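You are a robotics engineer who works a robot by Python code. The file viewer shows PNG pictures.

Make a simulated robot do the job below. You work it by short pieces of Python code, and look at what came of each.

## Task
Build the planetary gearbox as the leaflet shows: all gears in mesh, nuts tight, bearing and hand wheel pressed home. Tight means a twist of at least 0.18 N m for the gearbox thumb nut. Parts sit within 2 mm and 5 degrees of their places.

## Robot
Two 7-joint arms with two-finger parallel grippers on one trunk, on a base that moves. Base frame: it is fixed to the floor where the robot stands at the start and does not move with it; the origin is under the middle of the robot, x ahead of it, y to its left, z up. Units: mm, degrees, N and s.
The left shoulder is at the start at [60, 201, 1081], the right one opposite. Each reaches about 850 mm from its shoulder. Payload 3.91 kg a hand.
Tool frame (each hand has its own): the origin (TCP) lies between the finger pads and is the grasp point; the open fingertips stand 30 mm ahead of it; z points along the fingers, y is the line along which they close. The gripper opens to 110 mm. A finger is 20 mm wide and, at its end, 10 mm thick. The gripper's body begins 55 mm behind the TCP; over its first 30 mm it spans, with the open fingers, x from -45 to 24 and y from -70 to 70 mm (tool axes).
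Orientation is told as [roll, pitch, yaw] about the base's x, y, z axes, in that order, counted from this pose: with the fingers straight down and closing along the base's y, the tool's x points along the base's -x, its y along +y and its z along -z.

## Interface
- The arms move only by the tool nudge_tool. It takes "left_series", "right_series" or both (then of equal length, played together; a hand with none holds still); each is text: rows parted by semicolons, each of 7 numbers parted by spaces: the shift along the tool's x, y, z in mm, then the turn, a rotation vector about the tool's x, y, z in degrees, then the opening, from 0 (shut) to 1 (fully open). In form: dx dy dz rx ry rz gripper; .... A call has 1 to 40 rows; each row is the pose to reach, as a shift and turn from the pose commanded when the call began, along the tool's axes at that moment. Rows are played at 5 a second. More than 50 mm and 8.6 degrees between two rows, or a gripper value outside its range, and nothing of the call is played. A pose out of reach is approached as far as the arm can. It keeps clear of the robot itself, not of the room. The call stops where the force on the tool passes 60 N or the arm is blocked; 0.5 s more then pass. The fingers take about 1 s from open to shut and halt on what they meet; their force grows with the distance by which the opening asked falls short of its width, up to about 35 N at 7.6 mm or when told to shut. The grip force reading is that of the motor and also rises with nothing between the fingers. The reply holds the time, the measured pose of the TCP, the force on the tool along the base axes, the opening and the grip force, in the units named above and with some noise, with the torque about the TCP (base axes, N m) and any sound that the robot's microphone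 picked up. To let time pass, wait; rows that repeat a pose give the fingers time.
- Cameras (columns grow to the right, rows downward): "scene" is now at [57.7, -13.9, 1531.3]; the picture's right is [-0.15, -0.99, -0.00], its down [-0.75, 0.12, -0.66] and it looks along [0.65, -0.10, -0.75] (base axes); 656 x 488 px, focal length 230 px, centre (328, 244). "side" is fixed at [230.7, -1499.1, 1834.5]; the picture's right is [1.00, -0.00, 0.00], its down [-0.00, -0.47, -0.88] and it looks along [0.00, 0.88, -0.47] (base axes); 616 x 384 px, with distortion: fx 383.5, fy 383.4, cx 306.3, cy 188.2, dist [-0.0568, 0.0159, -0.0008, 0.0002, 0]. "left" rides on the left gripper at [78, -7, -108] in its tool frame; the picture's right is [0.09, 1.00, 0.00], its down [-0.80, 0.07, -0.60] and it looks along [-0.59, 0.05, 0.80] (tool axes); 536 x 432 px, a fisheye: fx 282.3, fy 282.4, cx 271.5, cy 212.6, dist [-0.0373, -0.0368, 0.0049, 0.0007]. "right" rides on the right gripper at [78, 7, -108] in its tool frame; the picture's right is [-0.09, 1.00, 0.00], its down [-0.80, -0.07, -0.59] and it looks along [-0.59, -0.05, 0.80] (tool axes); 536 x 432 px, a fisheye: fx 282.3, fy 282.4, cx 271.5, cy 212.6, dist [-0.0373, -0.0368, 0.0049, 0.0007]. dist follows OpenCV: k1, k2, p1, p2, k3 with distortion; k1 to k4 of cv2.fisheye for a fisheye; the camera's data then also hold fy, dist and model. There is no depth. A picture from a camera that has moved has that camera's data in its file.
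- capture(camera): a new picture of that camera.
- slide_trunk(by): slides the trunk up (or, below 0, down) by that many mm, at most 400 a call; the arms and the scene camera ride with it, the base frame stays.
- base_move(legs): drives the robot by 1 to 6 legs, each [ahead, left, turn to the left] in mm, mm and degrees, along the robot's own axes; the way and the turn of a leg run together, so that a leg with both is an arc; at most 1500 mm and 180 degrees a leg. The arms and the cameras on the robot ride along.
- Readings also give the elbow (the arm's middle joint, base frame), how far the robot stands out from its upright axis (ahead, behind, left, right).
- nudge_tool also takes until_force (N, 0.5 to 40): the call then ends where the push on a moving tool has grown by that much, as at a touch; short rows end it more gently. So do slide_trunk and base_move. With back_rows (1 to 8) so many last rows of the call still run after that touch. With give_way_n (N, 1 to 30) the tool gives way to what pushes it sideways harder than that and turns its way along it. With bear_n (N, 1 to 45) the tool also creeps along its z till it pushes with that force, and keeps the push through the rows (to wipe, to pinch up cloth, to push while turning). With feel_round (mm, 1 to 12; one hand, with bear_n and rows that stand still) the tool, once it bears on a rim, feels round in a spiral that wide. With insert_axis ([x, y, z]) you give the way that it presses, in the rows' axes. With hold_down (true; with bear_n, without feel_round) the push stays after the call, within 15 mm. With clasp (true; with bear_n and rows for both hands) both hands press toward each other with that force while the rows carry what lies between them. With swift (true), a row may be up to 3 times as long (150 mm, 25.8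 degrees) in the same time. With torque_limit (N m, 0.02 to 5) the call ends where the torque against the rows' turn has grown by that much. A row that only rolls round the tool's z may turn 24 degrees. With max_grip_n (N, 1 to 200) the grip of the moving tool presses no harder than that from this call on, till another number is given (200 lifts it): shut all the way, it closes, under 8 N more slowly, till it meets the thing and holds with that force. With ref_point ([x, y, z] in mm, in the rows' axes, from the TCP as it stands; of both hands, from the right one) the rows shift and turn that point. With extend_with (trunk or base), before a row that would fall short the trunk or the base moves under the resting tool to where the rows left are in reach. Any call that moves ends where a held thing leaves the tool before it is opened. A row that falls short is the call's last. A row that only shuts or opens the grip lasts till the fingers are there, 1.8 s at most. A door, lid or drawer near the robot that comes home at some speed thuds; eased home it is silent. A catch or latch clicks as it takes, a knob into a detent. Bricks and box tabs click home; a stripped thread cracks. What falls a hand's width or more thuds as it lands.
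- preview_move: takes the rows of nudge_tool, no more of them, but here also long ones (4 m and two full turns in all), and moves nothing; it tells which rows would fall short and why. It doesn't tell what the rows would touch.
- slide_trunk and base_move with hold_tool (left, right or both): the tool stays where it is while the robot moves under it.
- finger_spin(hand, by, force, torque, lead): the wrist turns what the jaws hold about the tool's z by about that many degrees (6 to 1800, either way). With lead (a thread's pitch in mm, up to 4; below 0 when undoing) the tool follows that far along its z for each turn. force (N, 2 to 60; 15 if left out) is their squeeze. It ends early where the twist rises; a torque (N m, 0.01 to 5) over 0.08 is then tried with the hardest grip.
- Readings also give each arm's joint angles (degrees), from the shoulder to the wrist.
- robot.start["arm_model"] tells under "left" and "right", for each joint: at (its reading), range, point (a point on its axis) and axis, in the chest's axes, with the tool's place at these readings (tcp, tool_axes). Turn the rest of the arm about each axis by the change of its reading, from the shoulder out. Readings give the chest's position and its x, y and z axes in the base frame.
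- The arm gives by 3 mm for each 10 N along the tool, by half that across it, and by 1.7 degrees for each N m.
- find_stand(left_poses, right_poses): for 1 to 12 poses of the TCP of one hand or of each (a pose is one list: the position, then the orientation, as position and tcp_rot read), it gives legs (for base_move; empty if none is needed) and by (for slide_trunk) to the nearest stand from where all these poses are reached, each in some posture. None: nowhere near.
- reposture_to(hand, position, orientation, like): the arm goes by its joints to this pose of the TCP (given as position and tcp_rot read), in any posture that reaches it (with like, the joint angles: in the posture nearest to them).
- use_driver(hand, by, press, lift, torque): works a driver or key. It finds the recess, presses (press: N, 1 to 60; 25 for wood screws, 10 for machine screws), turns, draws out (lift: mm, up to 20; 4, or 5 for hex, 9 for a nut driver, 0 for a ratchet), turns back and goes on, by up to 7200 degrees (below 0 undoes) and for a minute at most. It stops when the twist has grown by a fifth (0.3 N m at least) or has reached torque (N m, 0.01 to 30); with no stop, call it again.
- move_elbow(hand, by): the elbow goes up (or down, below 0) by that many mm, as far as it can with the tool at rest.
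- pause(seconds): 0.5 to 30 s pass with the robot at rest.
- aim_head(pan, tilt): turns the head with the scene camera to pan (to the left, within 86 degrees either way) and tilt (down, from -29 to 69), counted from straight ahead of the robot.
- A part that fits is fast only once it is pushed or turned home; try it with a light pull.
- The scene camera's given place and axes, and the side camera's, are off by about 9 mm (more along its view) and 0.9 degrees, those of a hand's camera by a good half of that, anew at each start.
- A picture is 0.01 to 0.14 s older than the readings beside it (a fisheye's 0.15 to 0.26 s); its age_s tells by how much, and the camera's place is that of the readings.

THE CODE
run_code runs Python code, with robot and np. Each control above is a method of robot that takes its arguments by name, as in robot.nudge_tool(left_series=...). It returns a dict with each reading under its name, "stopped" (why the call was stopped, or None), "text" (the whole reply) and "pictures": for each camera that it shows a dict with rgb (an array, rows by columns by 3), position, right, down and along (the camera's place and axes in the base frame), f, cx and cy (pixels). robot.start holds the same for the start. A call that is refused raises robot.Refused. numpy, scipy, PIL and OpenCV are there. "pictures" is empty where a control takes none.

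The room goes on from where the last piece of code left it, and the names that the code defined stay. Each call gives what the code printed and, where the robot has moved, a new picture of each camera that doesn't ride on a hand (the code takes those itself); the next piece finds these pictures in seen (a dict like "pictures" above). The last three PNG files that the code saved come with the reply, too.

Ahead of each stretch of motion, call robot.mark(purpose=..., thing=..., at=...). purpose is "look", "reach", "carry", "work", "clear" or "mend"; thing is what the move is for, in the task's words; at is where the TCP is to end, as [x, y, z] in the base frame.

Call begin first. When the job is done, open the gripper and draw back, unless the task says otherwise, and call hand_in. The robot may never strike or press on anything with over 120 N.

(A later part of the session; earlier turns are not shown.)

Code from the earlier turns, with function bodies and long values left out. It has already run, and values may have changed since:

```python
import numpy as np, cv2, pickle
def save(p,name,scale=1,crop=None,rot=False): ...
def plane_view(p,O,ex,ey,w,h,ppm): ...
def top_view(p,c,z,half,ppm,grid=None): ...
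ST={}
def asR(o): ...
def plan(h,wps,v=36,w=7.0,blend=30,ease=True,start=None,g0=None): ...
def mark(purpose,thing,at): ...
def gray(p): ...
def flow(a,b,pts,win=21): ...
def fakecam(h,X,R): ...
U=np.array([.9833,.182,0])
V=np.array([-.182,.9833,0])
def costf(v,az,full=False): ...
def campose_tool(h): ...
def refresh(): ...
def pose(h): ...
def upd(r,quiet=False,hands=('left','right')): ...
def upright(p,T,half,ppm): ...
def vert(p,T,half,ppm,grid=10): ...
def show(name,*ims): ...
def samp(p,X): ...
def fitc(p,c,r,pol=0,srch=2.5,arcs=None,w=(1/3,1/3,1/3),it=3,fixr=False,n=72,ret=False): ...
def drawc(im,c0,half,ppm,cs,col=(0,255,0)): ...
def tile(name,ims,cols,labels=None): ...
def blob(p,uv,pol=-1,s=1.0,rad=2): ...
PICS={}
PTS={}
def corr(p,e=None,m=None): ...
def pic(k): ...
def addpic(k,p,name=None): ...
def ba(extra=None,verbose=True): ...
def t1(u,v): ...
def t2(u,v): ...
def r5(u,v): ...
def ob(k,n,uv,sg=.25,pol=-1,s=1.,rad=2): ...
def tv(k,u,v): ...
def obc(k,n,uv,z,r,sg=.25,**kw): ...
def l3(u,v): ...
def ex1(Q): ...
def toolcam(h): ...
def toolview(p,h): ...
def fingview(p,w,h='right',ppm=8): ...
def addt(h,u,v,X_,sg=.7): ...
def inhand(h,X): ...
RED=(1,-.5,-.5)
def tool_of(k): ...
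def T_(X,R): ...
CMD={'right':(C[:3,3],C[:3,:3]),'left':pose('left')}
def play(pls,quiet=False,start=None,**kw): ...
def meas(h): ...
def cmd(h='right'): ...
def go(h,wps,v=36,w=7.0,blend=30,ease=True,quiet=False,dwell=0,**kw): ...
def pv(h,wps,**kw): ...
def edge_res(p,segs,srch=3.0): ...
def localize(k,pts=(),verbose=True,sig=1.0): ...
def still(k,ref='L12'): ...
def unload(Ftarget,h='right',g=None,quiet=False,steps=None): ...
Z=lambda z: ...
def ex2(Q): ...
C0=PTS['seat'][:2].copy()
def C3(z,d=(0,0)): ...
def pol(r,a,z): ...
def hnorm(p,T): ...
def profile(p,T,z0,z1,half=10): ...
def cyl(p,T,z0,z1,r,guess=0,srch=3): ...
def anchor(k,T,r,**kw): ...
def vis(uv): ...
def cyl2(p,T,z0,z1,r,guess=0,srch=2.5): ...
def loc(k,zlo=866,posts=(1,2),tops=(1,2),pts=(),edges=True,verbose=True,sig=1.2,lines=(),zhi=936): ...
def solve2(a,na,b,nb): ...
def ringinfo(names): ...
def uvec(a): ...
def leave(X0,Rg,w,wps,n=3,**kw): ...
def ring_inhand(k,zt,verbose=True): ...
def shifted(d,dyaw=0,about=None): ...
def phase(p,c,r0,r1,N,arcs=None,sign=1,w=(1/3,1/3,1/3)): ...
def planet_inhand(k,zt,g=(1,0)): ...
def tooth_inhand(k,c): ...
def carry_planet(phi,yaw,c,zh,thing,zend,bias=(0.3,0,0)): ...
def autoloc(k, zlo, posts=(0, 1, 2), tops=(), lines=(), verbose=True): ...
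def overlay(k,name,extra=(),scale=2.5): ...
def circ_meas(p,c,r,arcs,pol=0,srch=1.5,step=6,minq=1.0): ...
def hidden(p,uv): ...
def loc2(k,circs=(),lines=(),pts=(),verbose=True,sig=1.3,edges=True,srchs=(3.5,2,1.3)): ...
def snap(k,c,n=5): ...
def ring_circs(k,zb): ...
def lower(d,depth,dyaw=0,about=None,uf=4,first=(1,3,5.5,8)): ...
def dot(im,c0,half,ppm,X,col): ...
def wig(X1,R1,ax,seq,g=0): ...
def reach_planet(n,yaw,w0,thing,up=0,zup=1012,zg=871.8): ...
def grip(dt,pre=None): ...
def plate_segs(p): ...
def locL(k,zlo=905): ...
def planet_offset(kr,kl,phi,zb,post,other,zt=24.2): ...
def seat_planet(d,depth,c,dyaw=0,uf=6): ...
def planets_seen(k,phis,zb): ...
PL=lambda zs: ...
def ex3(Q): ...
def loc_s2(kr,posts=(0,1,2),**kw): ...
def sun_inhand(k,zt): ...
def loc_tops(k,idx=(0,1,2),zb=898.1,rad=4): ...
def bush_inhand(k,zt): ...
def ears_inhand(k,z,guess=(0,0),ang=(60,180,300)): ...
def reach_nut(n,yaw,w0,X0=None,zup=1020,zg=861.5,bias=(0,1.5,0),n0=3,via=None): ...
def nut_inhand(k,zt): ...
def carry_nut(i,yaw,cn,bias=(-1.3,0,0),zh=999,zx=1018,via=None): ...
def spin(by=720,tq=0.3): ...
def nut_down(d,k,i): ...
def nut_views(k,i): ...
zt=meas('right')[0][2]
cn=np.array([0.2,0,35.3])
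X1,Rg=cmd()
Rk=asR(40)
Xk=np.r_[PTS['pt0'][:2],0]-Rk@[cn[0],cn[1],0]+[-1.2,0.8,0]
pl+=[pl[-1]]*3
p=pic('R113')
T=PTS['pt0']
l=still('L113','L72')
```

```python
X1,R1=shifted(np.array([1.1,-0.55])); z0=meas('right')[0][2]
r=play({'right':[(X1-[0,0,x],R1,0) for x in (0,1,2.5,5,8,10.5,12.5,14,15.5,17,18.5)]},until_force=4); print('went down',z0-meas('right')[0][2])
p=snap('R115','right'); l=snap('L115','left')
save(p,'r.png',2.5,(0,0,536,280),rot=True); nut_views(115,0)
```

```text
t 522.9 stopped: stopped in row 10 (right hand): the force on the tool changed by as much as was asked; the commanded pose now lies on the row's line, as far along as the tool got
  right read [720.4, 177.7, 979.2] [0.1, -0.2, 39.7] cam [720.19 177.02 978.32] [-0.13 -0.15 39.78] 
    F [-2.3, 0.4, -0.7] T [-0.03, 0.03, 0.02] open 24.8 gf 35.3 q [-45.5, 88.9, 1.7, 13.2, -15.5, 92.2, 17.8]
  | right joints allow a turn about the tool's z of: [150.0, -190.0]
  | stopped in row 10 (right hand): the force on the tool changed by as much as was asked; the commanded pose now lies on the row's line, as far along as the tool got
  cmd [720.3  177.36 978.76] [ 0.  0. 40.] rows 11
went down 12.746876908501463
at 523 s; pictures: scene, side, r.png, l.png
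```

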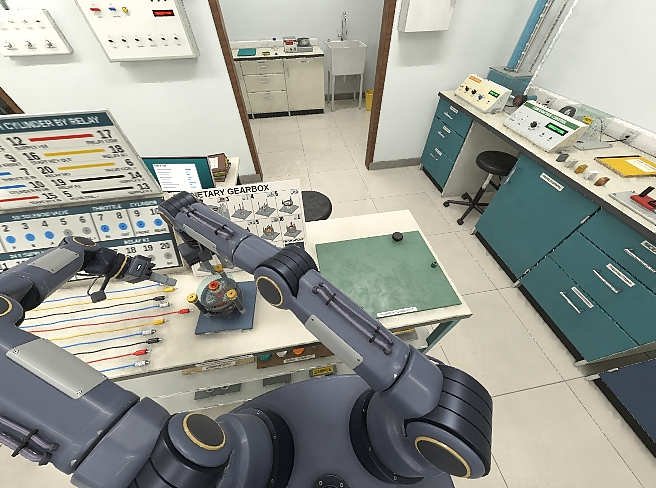

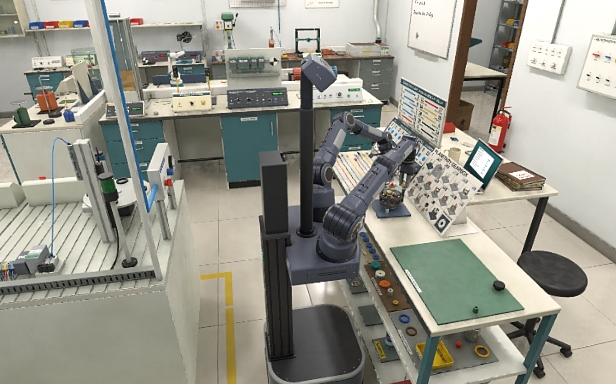

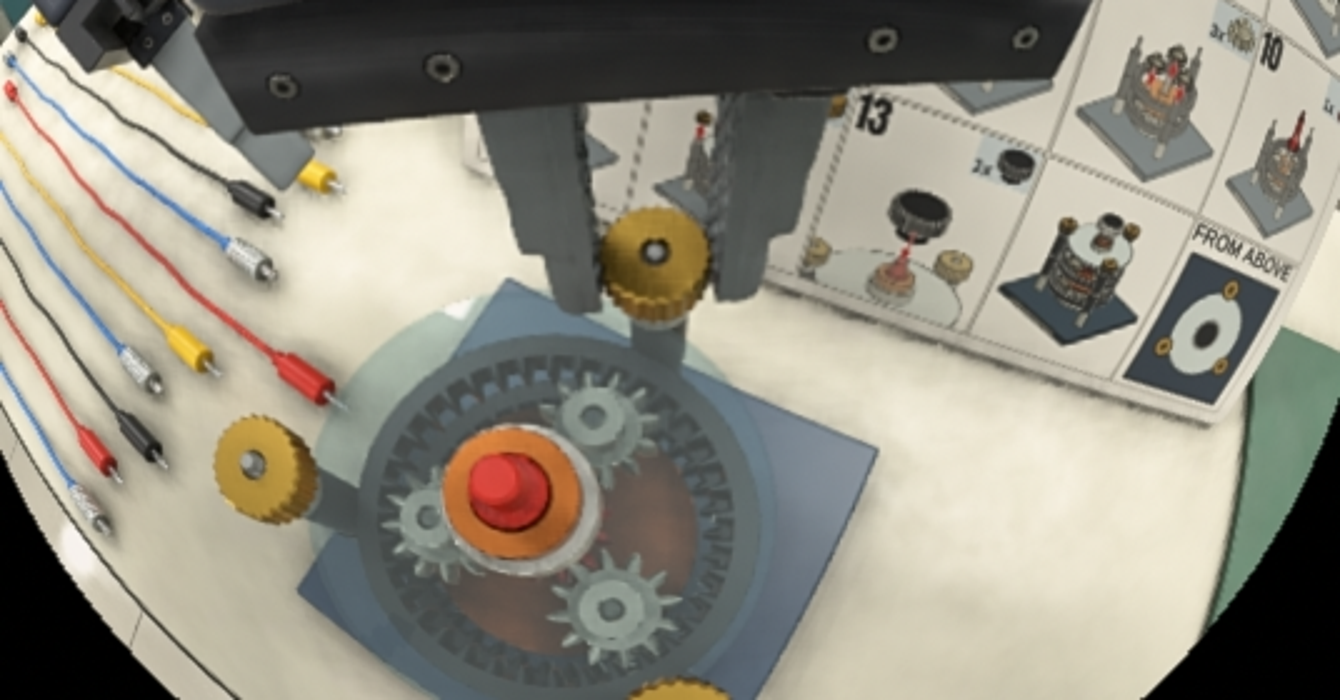

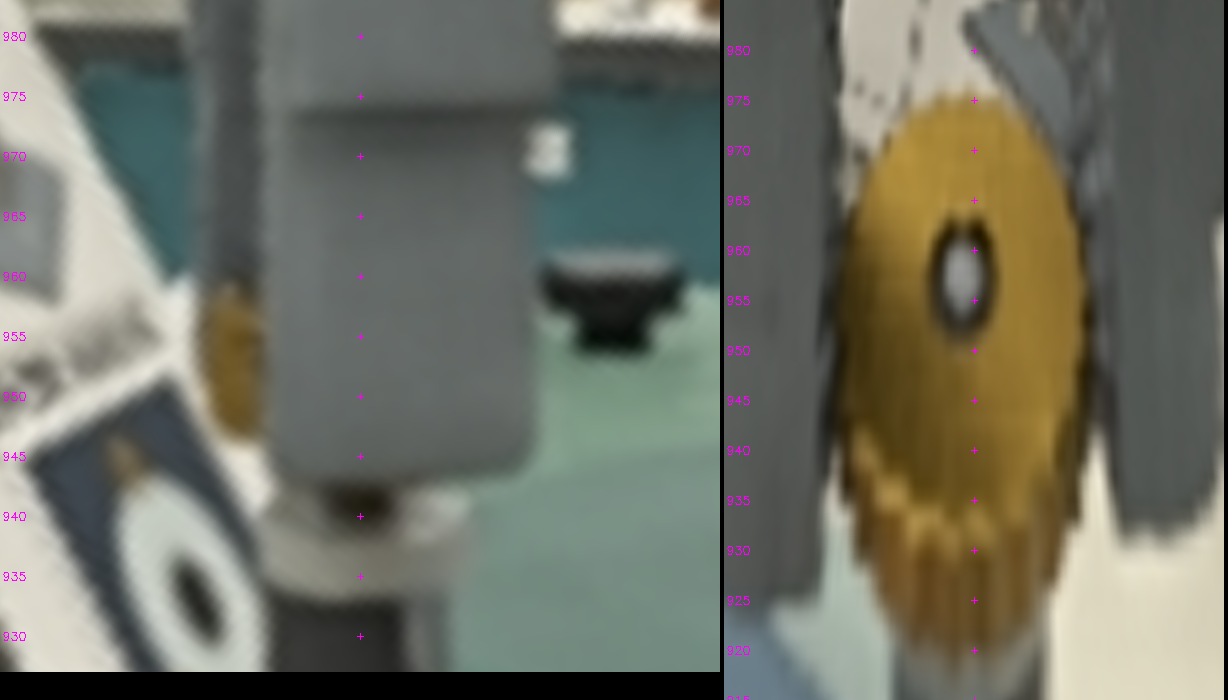

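```python
mark('work','thumb nut',meas('right')[0]-[0,0,3.4])
r=spin(1800)
if r['stopped'] is None and 900<r['fingers rolled']<1200 and np.abs(r['right_mean force']).max()<3: r=spin(720)
p=snap('R116','right'); l=snap('L116','left')
save(p,'r.png',2.5,(0,0,536,280),rot=True); nut_views(116,0)
```

```text
{'stopped': None, 'time_s': 581.9, 'right_position': [719.1, 176.0, 975.4], 'right_tcp_rot': [0.4, -0.1, -91.1], 'right_force': [-0.8, 0.1, 0.0], 'right_mean force': [0.55, -0.11, -0.7], 'right_torque': [-0.02, -0.03, -0.01], 'right_opening': 39.9, 'right_grasp_force': 0.2, 'right_joint angles': [-47.5, 88.5, -13.4, 15.2, -1.0, 90.7, 147.0], 'right_elbow': [539.3, -83.2, 1176.4], 'fingers rolled': 1030.0, 'strokes': 7}
, tilt: [-8.8, 48.9]
fingers rolled: 1030.0
strokes: 7
{'stopped': 'the twist at the wrist rose to the torque asked for', 'time_s': 616.2, 'right_position': [719.1, 176.6, 974.6], 'right_tcp_rot': [-0.2, 0.0, 29.1], 'right_force': [-0.3, 0.5, -0.3], 'right_mean force': [-0.4, -0.53, -0.17], 'right_torque': [0.02, -0.01, -0.02], 'right_opening': 39.4, 'right_grasp_force': 0.0, 'right_joint angles': [-46.3, 89.6, -5.8, 12.5, -8.3, 92.3, 27.6], 'right_elbow': [547.0, -89.2, 1165.1], 'fingers rolled': 237.0, 'strokes': 4}
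, tilt: [-8.8, 48.9]
fingers rolled: 237.0
strokes: 4
stopped: the twist at the wrist rose to the torque asked for
at 616 s; pictures: scene, side, r.png, l.png
```

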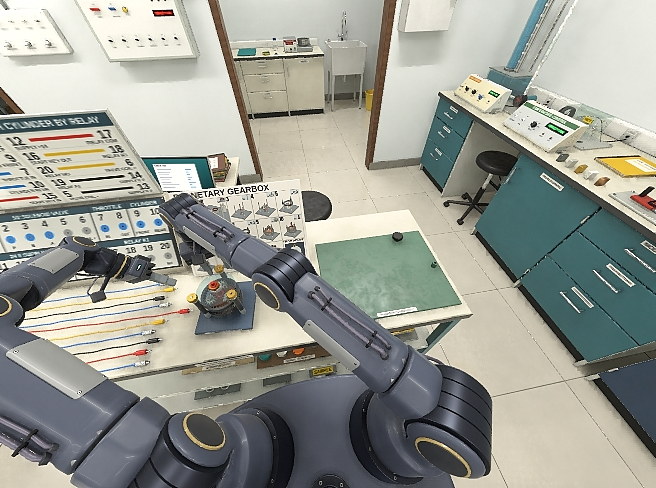

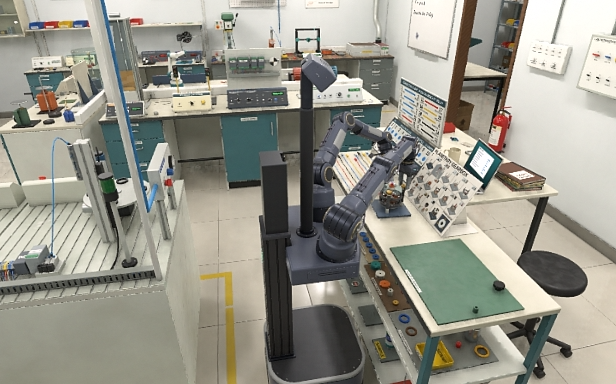

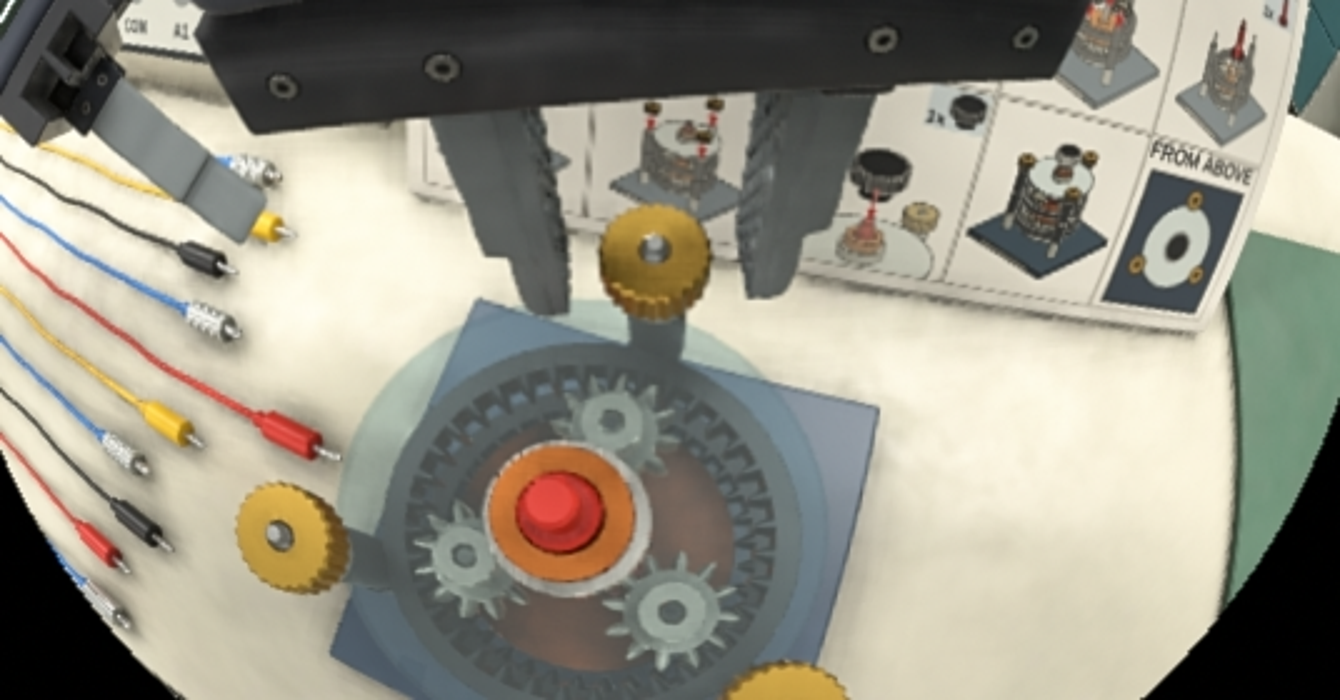

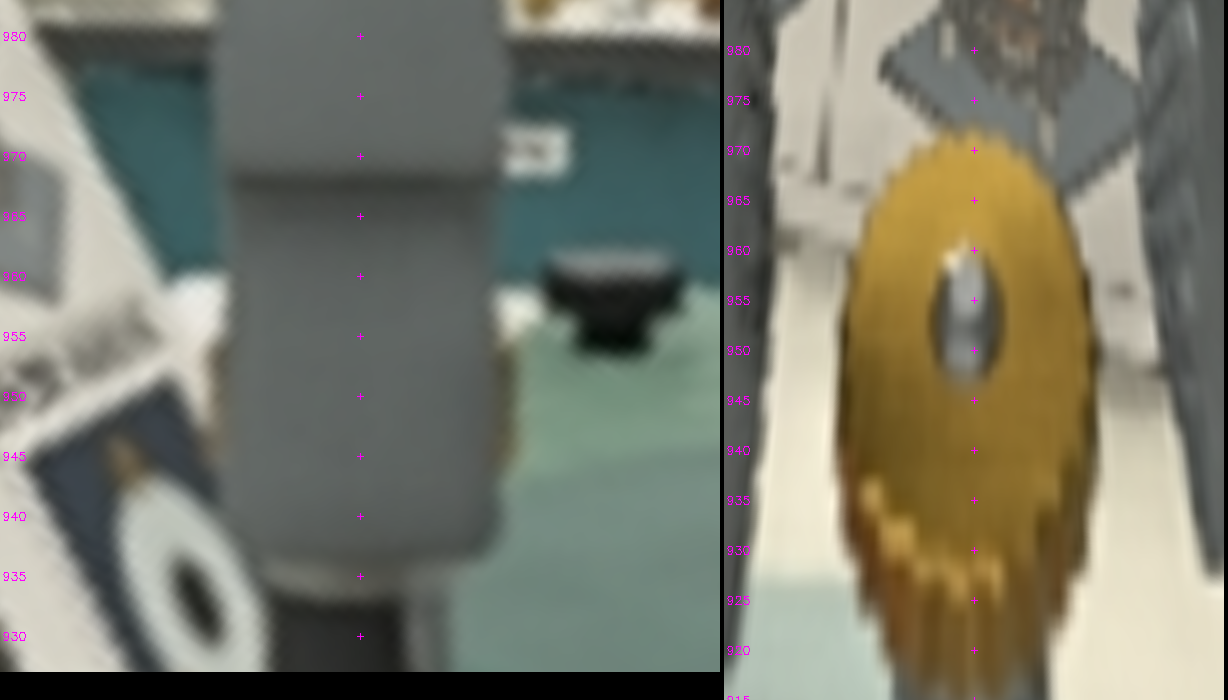

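```python
for k in ('R78','R79','R111'):
    q=pic(k)
    for z in (848.3,850):
        try: print(k,z,fitc(q,np.r_[PTS['knob'][:2],z],20.3,1,3.5,arcs=[(-20,150)] if k!='R111' else [(0,200)]))
        except Exception as e: print(e)
ims=[top_view(pic('R79'),PTS['knob'][:2],849.5,28,9),vert(pic('R111'),np.r_[PTS['knob'][:2],838],(28,28),9,5),top_view(pic('R116'),C0,970.5,20,12.6)]
show('t.png',*ims)
```

```text
R78 848.3 (array([ 958.89, -428.15,  848.3 ]), np.float64(20.83555150007866), np.float64(0.2459367690473551))
R78 850 (array([ 958.04, -429.12,  850.  ]), np.float64(20.608034192729527), np.float64(0.23574685928381714))
R79 848.3 (array([ 958.19, -428.24,  848.3 ]), np.float64(21.08310593143958), np.float64(0.19992693130559963))
R79 850 (array([ 957.28, -428.88,  850.  ]), np.float64(20.577453562484802), np.float64(0.3494067080741258))
R111 848.3 (array([ 956.2 , -427.91,  848.3 ]), np.float64(20.97989107399725), np.float64(0.2979766767016398))
R111 850 (array([ 956.55, -425.31,  850.  ]), np.float64(19.15223082568937), np.float64(0.3912050702537292))
at 616 s; pictures: t.png
```

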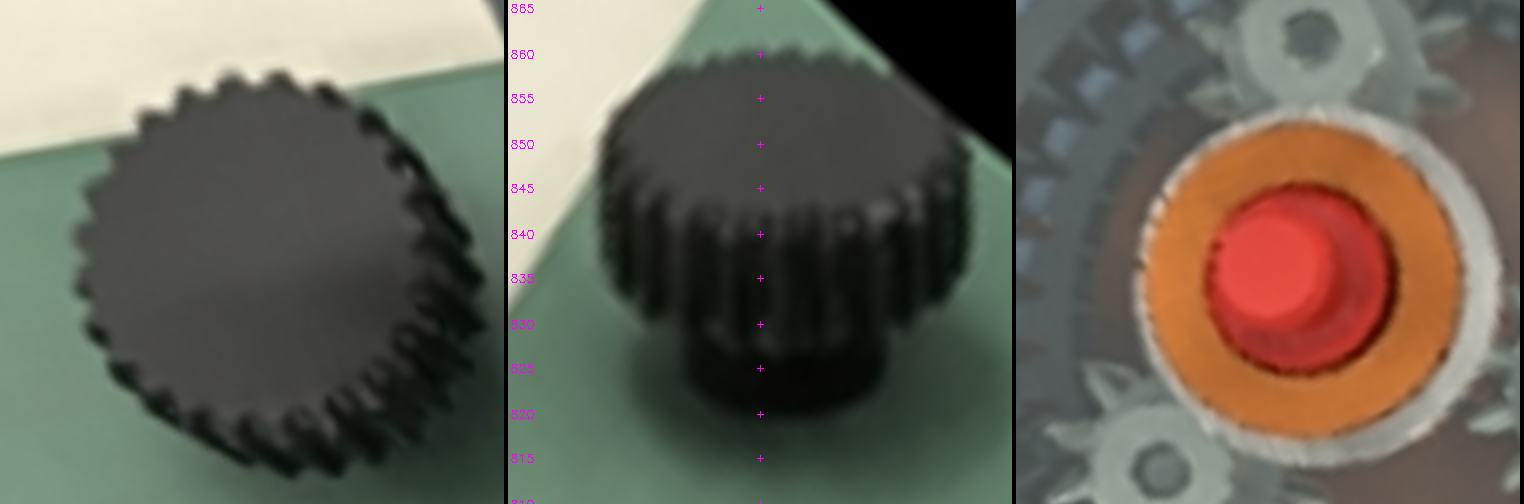

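```python
CMD['right']=meas('right'); X0,Rg=cmd(); w0=ST['right_opening']; Rk=asR(12); Xk=np.r_[956.8,-429.0,0]-Rk[:,0]*0.5+[0,0.8,0]
d=np.r_[X0[:2]-Xk[:2],0]; d/=np.linalg.norm(d)
pl=leave(X0,Rg,w0,[(np.r_[X0[:2],1004],Rg,w0),(788*U-250*V+[0,0,1000],asR(20),58),(Xk+d*45+[0,0,970],Rk,58),(Xk+[0,0,925],Rk,None),(Xk+[0,0,869.5],Rk,None)],n=0,v=40,blend=8); pl+=[pl[-1]]*3
print(np.array([x[0] for x in pl[:5]]))
pl=[(np.r_[X0[:2],990],Rg,w0/110),(np.r_[X0[:2],1002],Rg,w0/110)]+plan('right',[(788*U-250*V+[0,0,1003],asR(20),58),(Xk+d*45+[0,0,970],Rk,58),(Xk+[0,0,925],Rk,None),(Xk+[0,0,869.5],Rk,None)],v=42,blend=25,start=(np.r_[X0[:2],1002],Rg),g0=w0/110); pl+=[pl[-1]]*3
mark('reach','hand wheel',Xk+[0,0,869.5]); r=play({'right':pl})
p=snap('R117','right'); l=snap('L117','left')
save(p,'r.png',2.5,(0,0,536,280),rot=True)
def knob_inhand(k,zt):
    q=toolview(PICS[k],'right'); return fitc(q,[0.5,0,zt],20.3,1,3.5,arcs=[(110,250)])
zt=meas('right')[0][2]; print(zt,knob_inhand('R117',zt-851.5))
l=still('L117','L72'); show('l.png',vert(l,C3(940),(85,45),7))
```

```text
[[ 719.48  176.5   997.41]
 [ 730.21  146.84 1003.57]
 [ 743.17  110.99 1003.06]
 [ 756.14   75.13 1002.55]
 [ 769.1    39.28 1002.03]]
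t 621.7 stopped: None
  right read [960.1, -427.4, 868.0] [-0.1, -0.1, 12.4] cam [ 959.99 -428.41  867.6 ] [-0.2  -0.13 12.47] 
    F [-0.3, 0.7, 0.5] T [0.01, 0.0, 0.03] open 57.6 gf 0.0 q [12.4, 64.1, -12.3, 43.8, -8.7, 66.5, -16.2]
  | left_mean force: [0.08, 0.09, 0.04]
  | right_mean force: [-0.04, 0.03, 0.07]
  | right joints allow a turn about the tool's z of: [200.0, -170.0]
  cmd [ 957.29 -428.1   869.5 ] [ 0.  0. 12.] rows 24
867.7986369619057 (array([ 3.41,  0.58, 16.3 ]), np.float64(20.438259253363864), np.float64(0.6776980947995916))
at 622 s; pictures: scene, side, r.png, l.png
```

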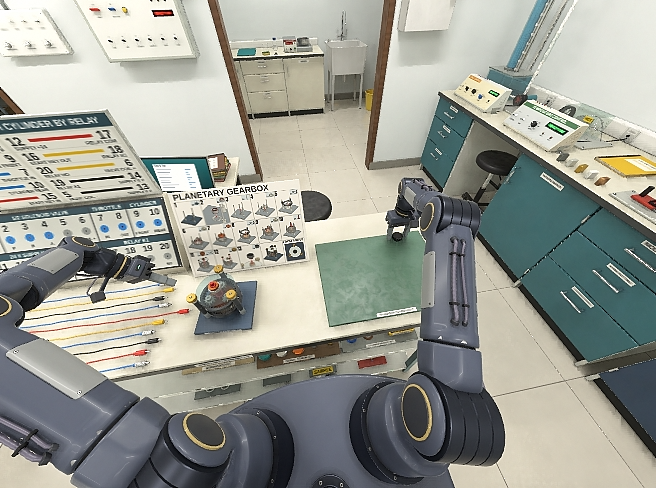

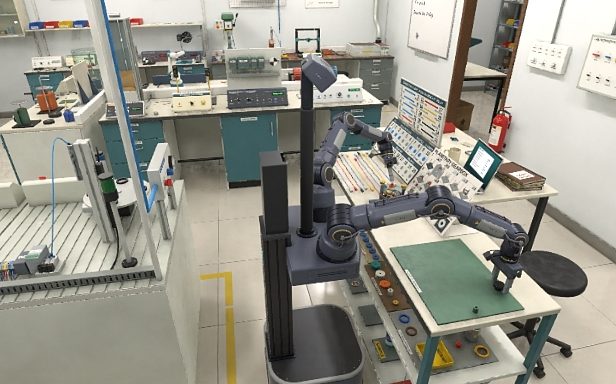

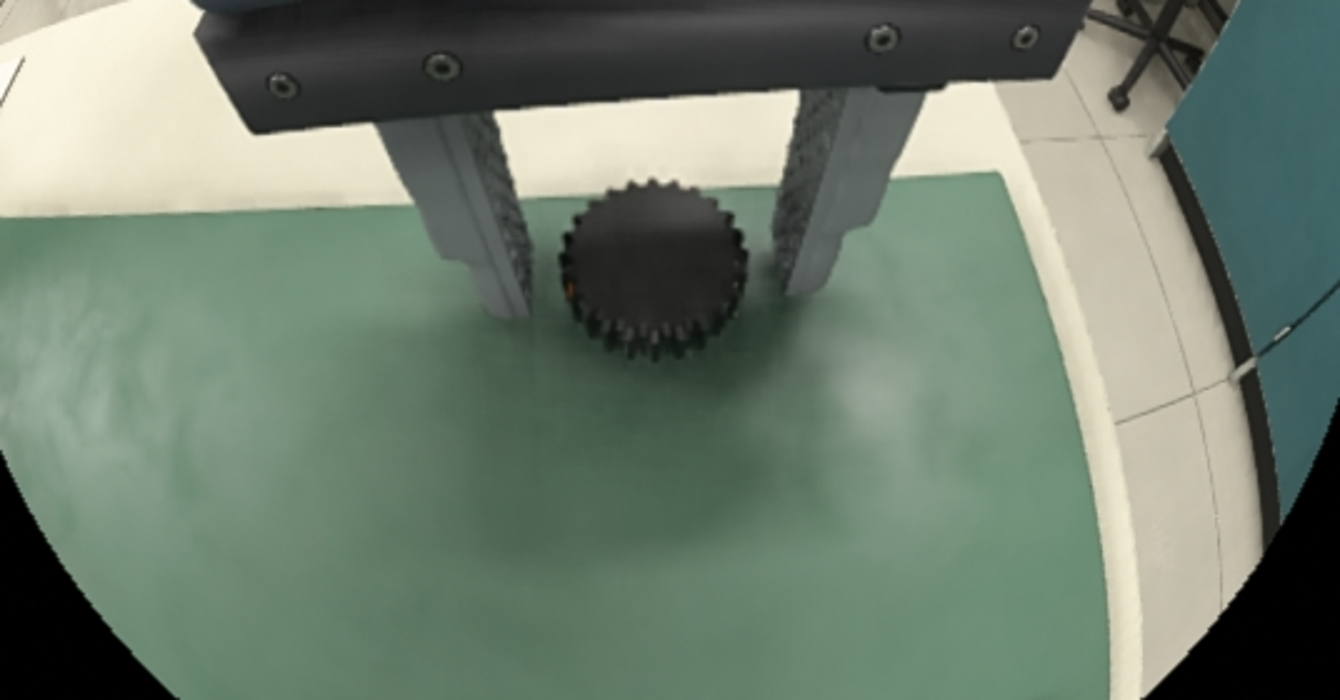

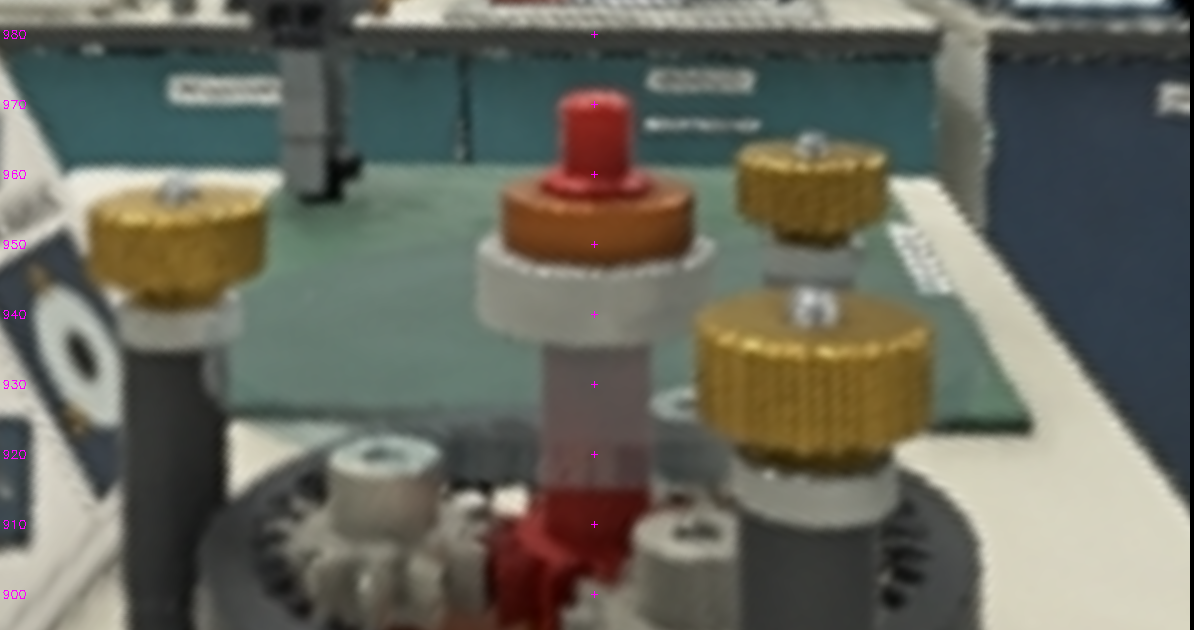

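```python
def tview(k,z,c=(0,0),half=28,ppm=12,circ=(),gain=1.6):
    q=toolview(PICS[k],'right'); im=plane_view(q,np.array([c[0]-half,c[1]+half,z]),np.array([0,-1.,0]),np.array([1.,0,0]),2*half,2*half,ppm).copy()
    im=np.clip(im.astype(float)*gain,0,255).astype(np.uint8)
    for rr in circ:
        for a in np.arange(0,360,7.5): cv2.circle(im,(int(half*ppm+rr*ppm*np.sin(np.radians(a))),int(half*ppm+rr*ppm*np.cos(np.radians(a)))),1,(0,255,255),-1)
    return im
show('t.png',tview('R117',16.3,(3.0,0.3),circ=(20.9,)),tview('R117',29.5,(3.0,0.3),circ=(20.9,)))
```

```text
at 622 s; pictures: t.png
```

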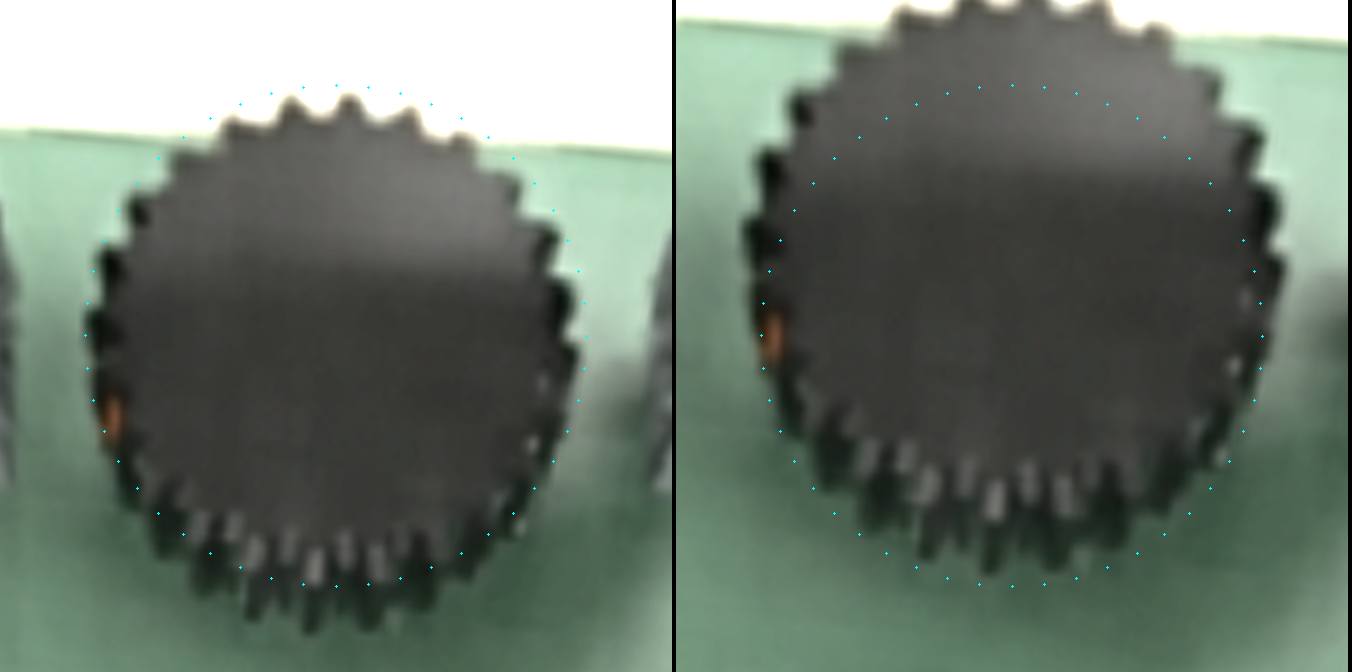

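```python
r=grip([3.0,0.6,-0.8])
p=snap('R118','right')
save(p,'r.png',2.5,(0,0,536,280),rot=True)
zt=meas('right')[0][2]; print(zt,knob_inhand('R118',zt-851.5))
show('t.png',tview('R118',17.1,(0.3,0),circ=(20.5,)))
```

```text
t 623.0 stopped: None
  right read [957.4, -426.9, 870.7] [0.2, 0.0, 12.1] cam [ 956.82 -428.36  869.04] [ 0.2  -0.05 12.22] 
    F [-0.9, 0.1, 1.6] T [0.04, -0.01, 0.02] open 40.5 gf 34.8 q [12.4, 63.6, -12.3, 44.8, -8.5, 66.3, -16.0]
  | left_mean force: [0.16, -0.14, -0.09]
  | right_mean force: [-0.42, 1.11, 1.61]
  | right joints allow a turn about the tool's z of: [200.0, -170.0]
  cmd [ 954.23 -428.13  870.3 ] [ 0.  0. 12.] rows 3
869.869815480354 (array([ 1.11, -0.28, 18.37]), np.float64(20.79815032965738), np.float64(0.34328891557268193))
at 623 s; pictures: scene, side, r.png, t.png
```

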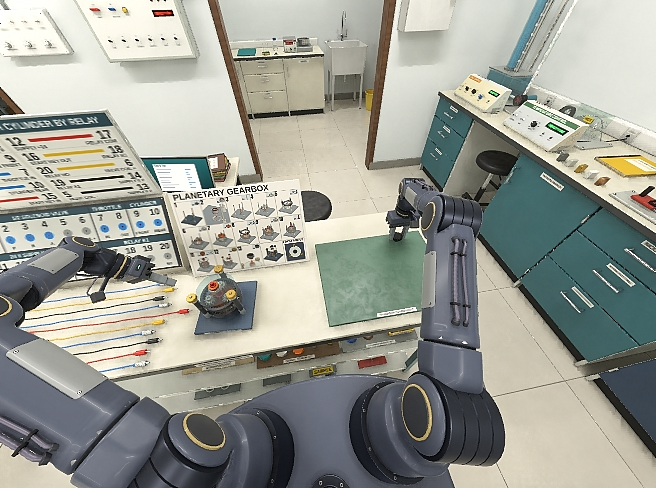

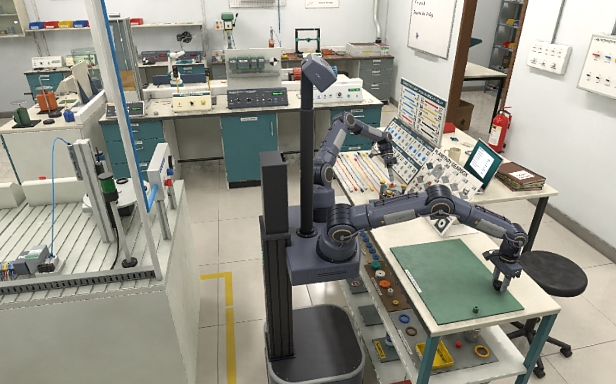

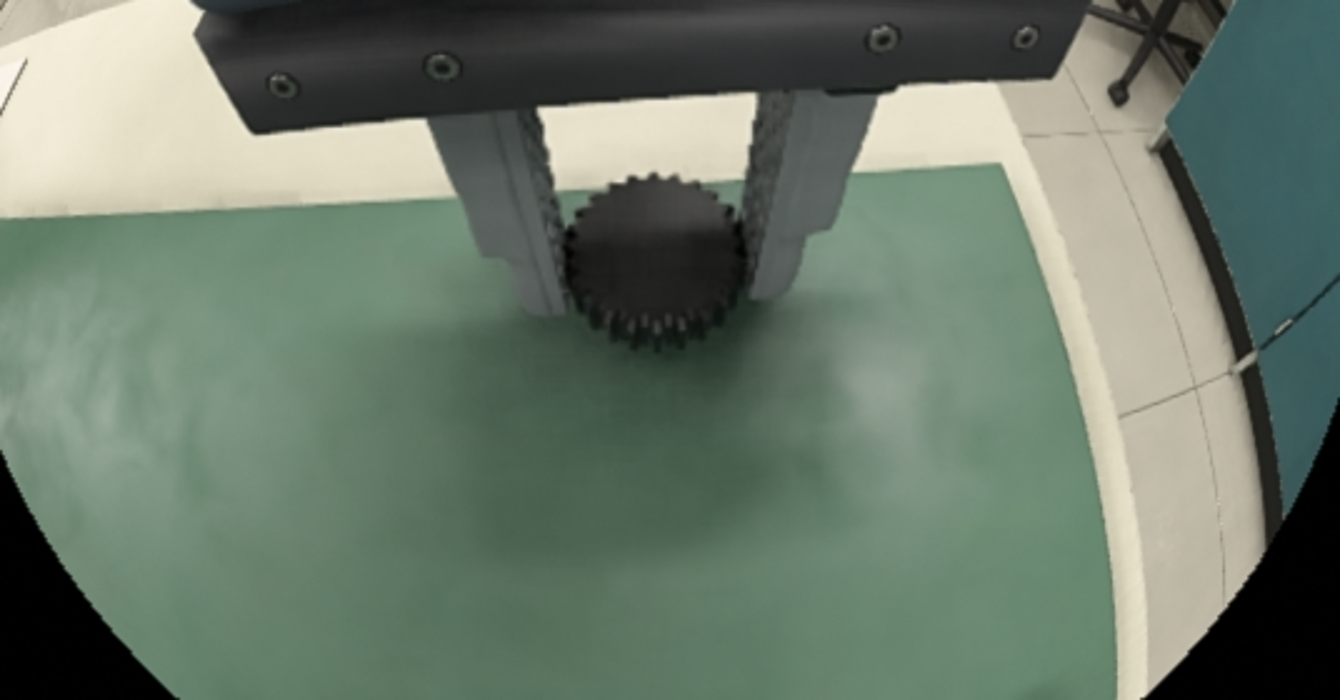

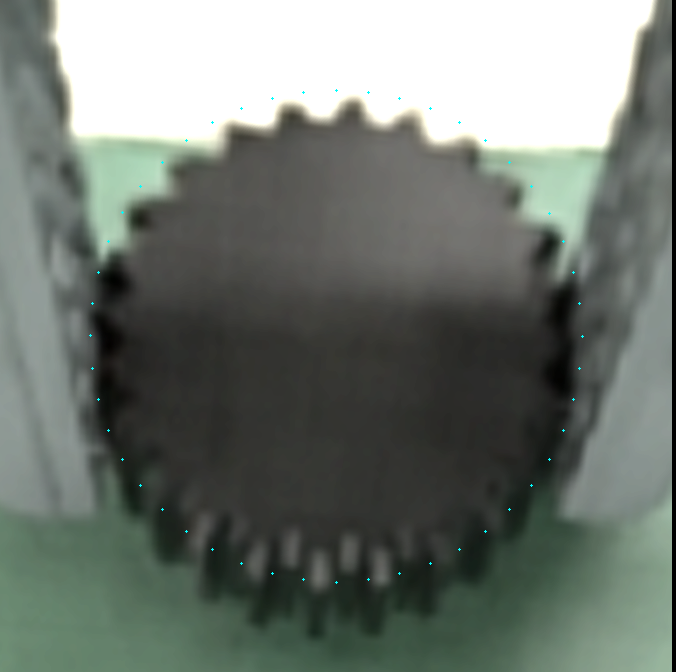

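```python
ck=np.array([0.5,0,43.0]); X1,Rg=cmd(); Rk=asR(14); Xk=C3(0)-Rk@[ck[0],ck[1],0]+[-2.0,0.3,0]
d=np.r_[X1[:2]-Xk[:2],0]; d/=np.linalg.norm(d)
mark('carry','hand wheel',Xk+[0,0,1010])
pl=[(X1+[0,0,10],Rg,0)]+plan('right',[(X1-d*15+[0,0,80],Rg,None),(Xk+d*160+[0,0,1030],Rk,None),(Xk+[0,0,1029],Rk,None),(Xk+[0,0,1019.5],Rk,None)],v=42,blend=20,start=(X1+[0,0,10],Rg))
pl+=[pl[-1]]*3
r=play({'right':pl})
p=snap('R119','right'); l=snap('L119','left')
save(p,'r.png',2.5,(0,0,536,280),rot=True)
p=pic('R119'); l=still('L119','L72')
show('l.png',vert(l,C3(975),(30,28),12,5),vert(p,C3(965),(28,35),10,5))
print(knob_inhand('R119',18.1),hnorm(p,C3(0))[0],hnorm(l,C3(0))[0])
```

```text
t 628.3 stopped: None
  right read [658.0, 168.0, 1019.8] [0.4, -0.3, 13.9] cam [ 658.13  168.35 1019.36] [ 0.26 -0.43 14.08] 
    F [0.3, -0.2, -0.3] T [0.0, -0.03, 0.03] open 40.5 gf 35.2 q [-53.2, 73.4, -6.7, 39.1, -6.2, 82.7, 48.4]
  | left_mean force: [-0.17, 0.29, 0.01]
  | right_mean force: [-0.15, -0.18, -0.2]
  | right joints allow a turn about the tool's z of: [130.0, -230.0]
  cmd [ 658.18  169.22 1019.5 ] [ 0.  0. 14.] rows 23
(array([ 1.47, -0.03, 18.1 ]), np.float64(20.86834045224922), np.float64(0.4098990608977071)) [ 0.18 -0.98  0.  ] [-0.97 -0.25  0.  ]
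at 628 s; pictures: scene, side, r.png, l.png
```

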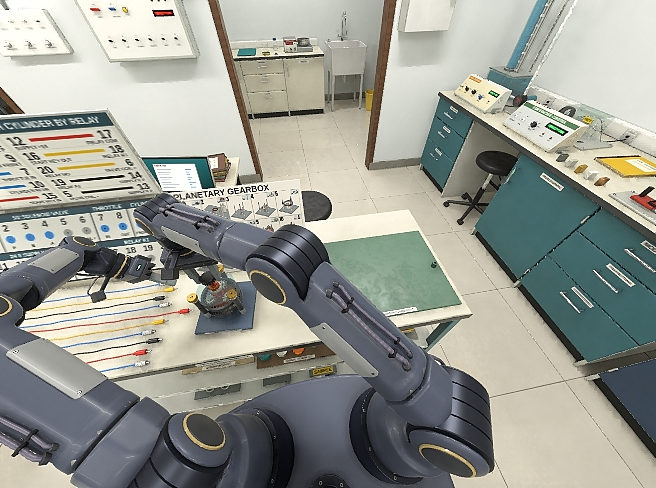

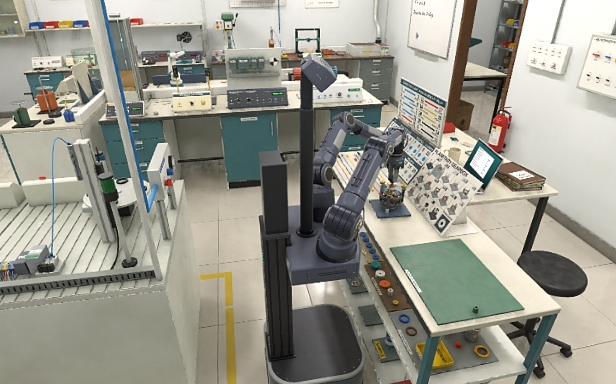

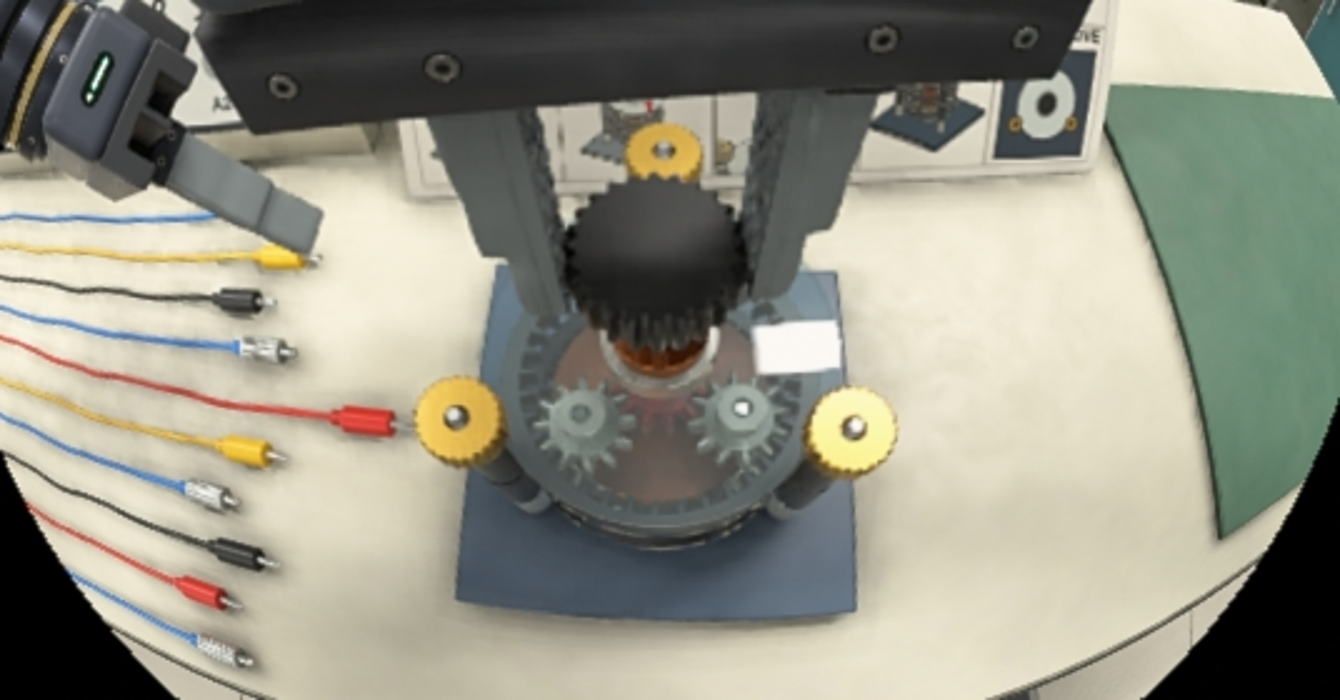

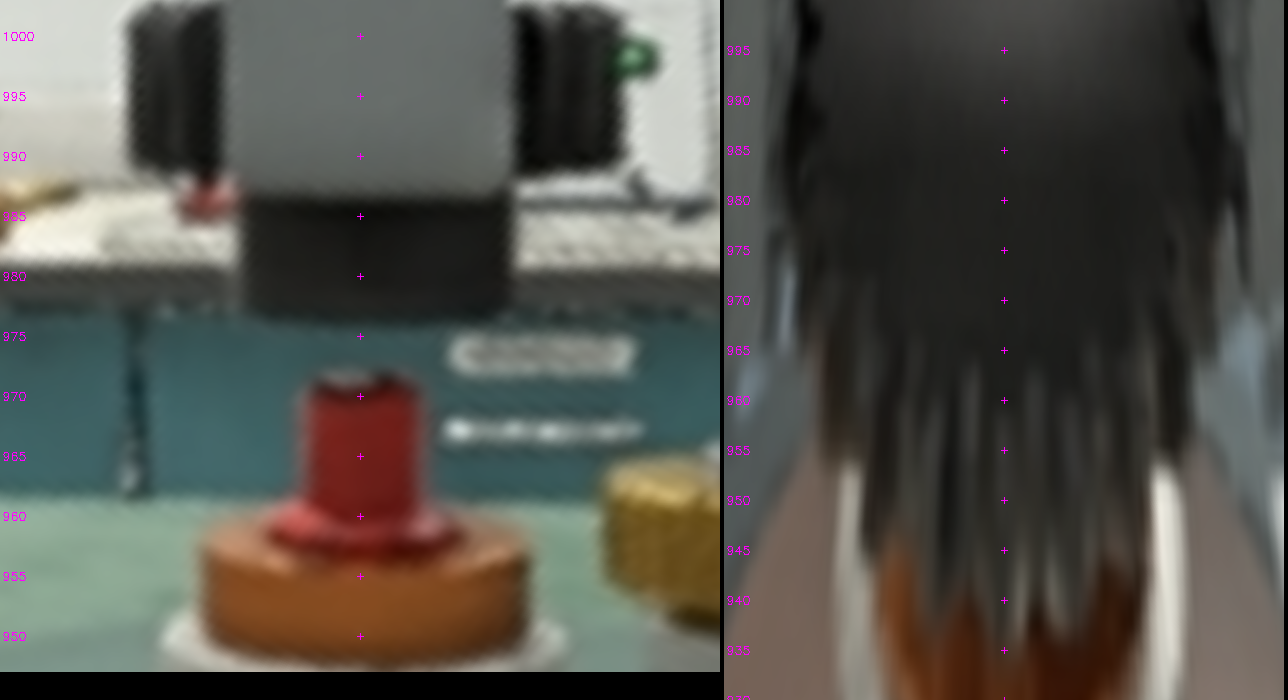

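```python
k='R119'; p=pic(k); X9,Rt=tool_of(k); rt=hnorm(p,C3(0))[0]
W_=X9+Rt@np.array([0.8,-0.05,42.6]); print('knob bottom',W_-C3(0),'lat',(W_-C3(0))@rt)
hub=fitc(p,C3(949.4),16.85,-1,2,arcs=[(110,280)],fixr=True); print('hub',hub[0]-C3(0),(hub[0]-C3(0))@rt)
N=[fitc(p,np.r_[PTS['pt%d'%i][:2],954.5],12.7,-1,2.5,w=(.5,.5,-1),fixr=True)[0] for i in range(3)]; print([n-PTS['pt%d'%i] for i,n in enumerate(N)],(np.mean(N,0)-C3(0))@rt)
q=pic('R116'); a=fitc(q,C3(970.5),4.8,-1,1.5,w=(1,0,0),arcs=[(0,360)]); b=fitc(q,C3(956.6),14,-1,2,w=RED); c_=fitc(q,C3(958.8),7.8,1,1.5,w=(0,1,0)); h_=fitc(q,C3(949.4),16.85,-1,2)
print('stub',a[0]-C3(0),a[1],'bush',b[0]-C3(0),b[1],'shaft',c_[0]-C3(0),c_[1],'hub',h_[0]-C3(0),h_[1])
```

```text
knob bottom [ -2.07  -0.43 976.75] lat 0.048915195786989885
hub [ -0.23  -0.63 949.4 ] 0.5780320484195618
[array([-0.34, -0.18, -3.58]), array([ 0.02, -0.52, -3.6 ]), array([ 0.16,  0.16, -3.61])] 0.15113911232422214
stub [ -0.76  -0.52 970.5 ] 4.607778665410815 bush [ -1.26  -0.23 956.6 ] 13.915397074161568 shaft [ -1.34  -0.49 958.8 ] 8.536700046339243 hub [ -1.14  -0.3  949.4 ] 16.965810682551727
at 628 s; pictures: none, as the robot has not moved
```

```python
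X1,R1=shifted(np.array([1.3,-0.55])); z0=meas('right')[0][2]
r=play({'right':[(X1-[0,0,x],R1,0) for x in (1,3,5,6.5,8,10,12,14,16,18,20)]},until_force=5); print('went down',z0-meas('right')[0][2])
p=snap('R120','right'); l=snap('L120','left')
save(p,'r.png',2.5,(0,0,536,280),rot=True)
p=pic('R120'); l=still('L120','L72')
show('l.png',vert(l,C3(975),(30,28),12,5),vert(p,C3(965),(28,35),10,5))
```

```text
t 631.1 stopped: stopped in row 11 (right hand): the force on the tool changed by as much as was asked; the commanded pose now lies on the row's line, as far along as the tool got
  right read [658.6, 168.7, 1003.4] [0.5, -0.1, 14.1] cam [ 660.17  167.18 1003.29] [ 0.34 -0.31 14.09] 
    F [-0.7, 0.3, 0.4] T [0.02, 0.02, -0.02] open 40.5 gf 35.1 q [-52.7, 74.3, -6.7, 40.2, -6.2, 80.6, 48.2]
  | right joints allow a turn about the tool's z of: [130.0, -230.0]
  | heard: snap
  | stopped in row 11 (right hand): the force on the tool changed by as much as was asked; the commanded pose now lies on the row's line, as far along as the tool got
  cmd [ 659.39  167.94 1003.34] [ 0.  0. 14.] rows 11
went down 16.23481848529127
at 631 s; pictures: scene, side, r.png, l.png
```

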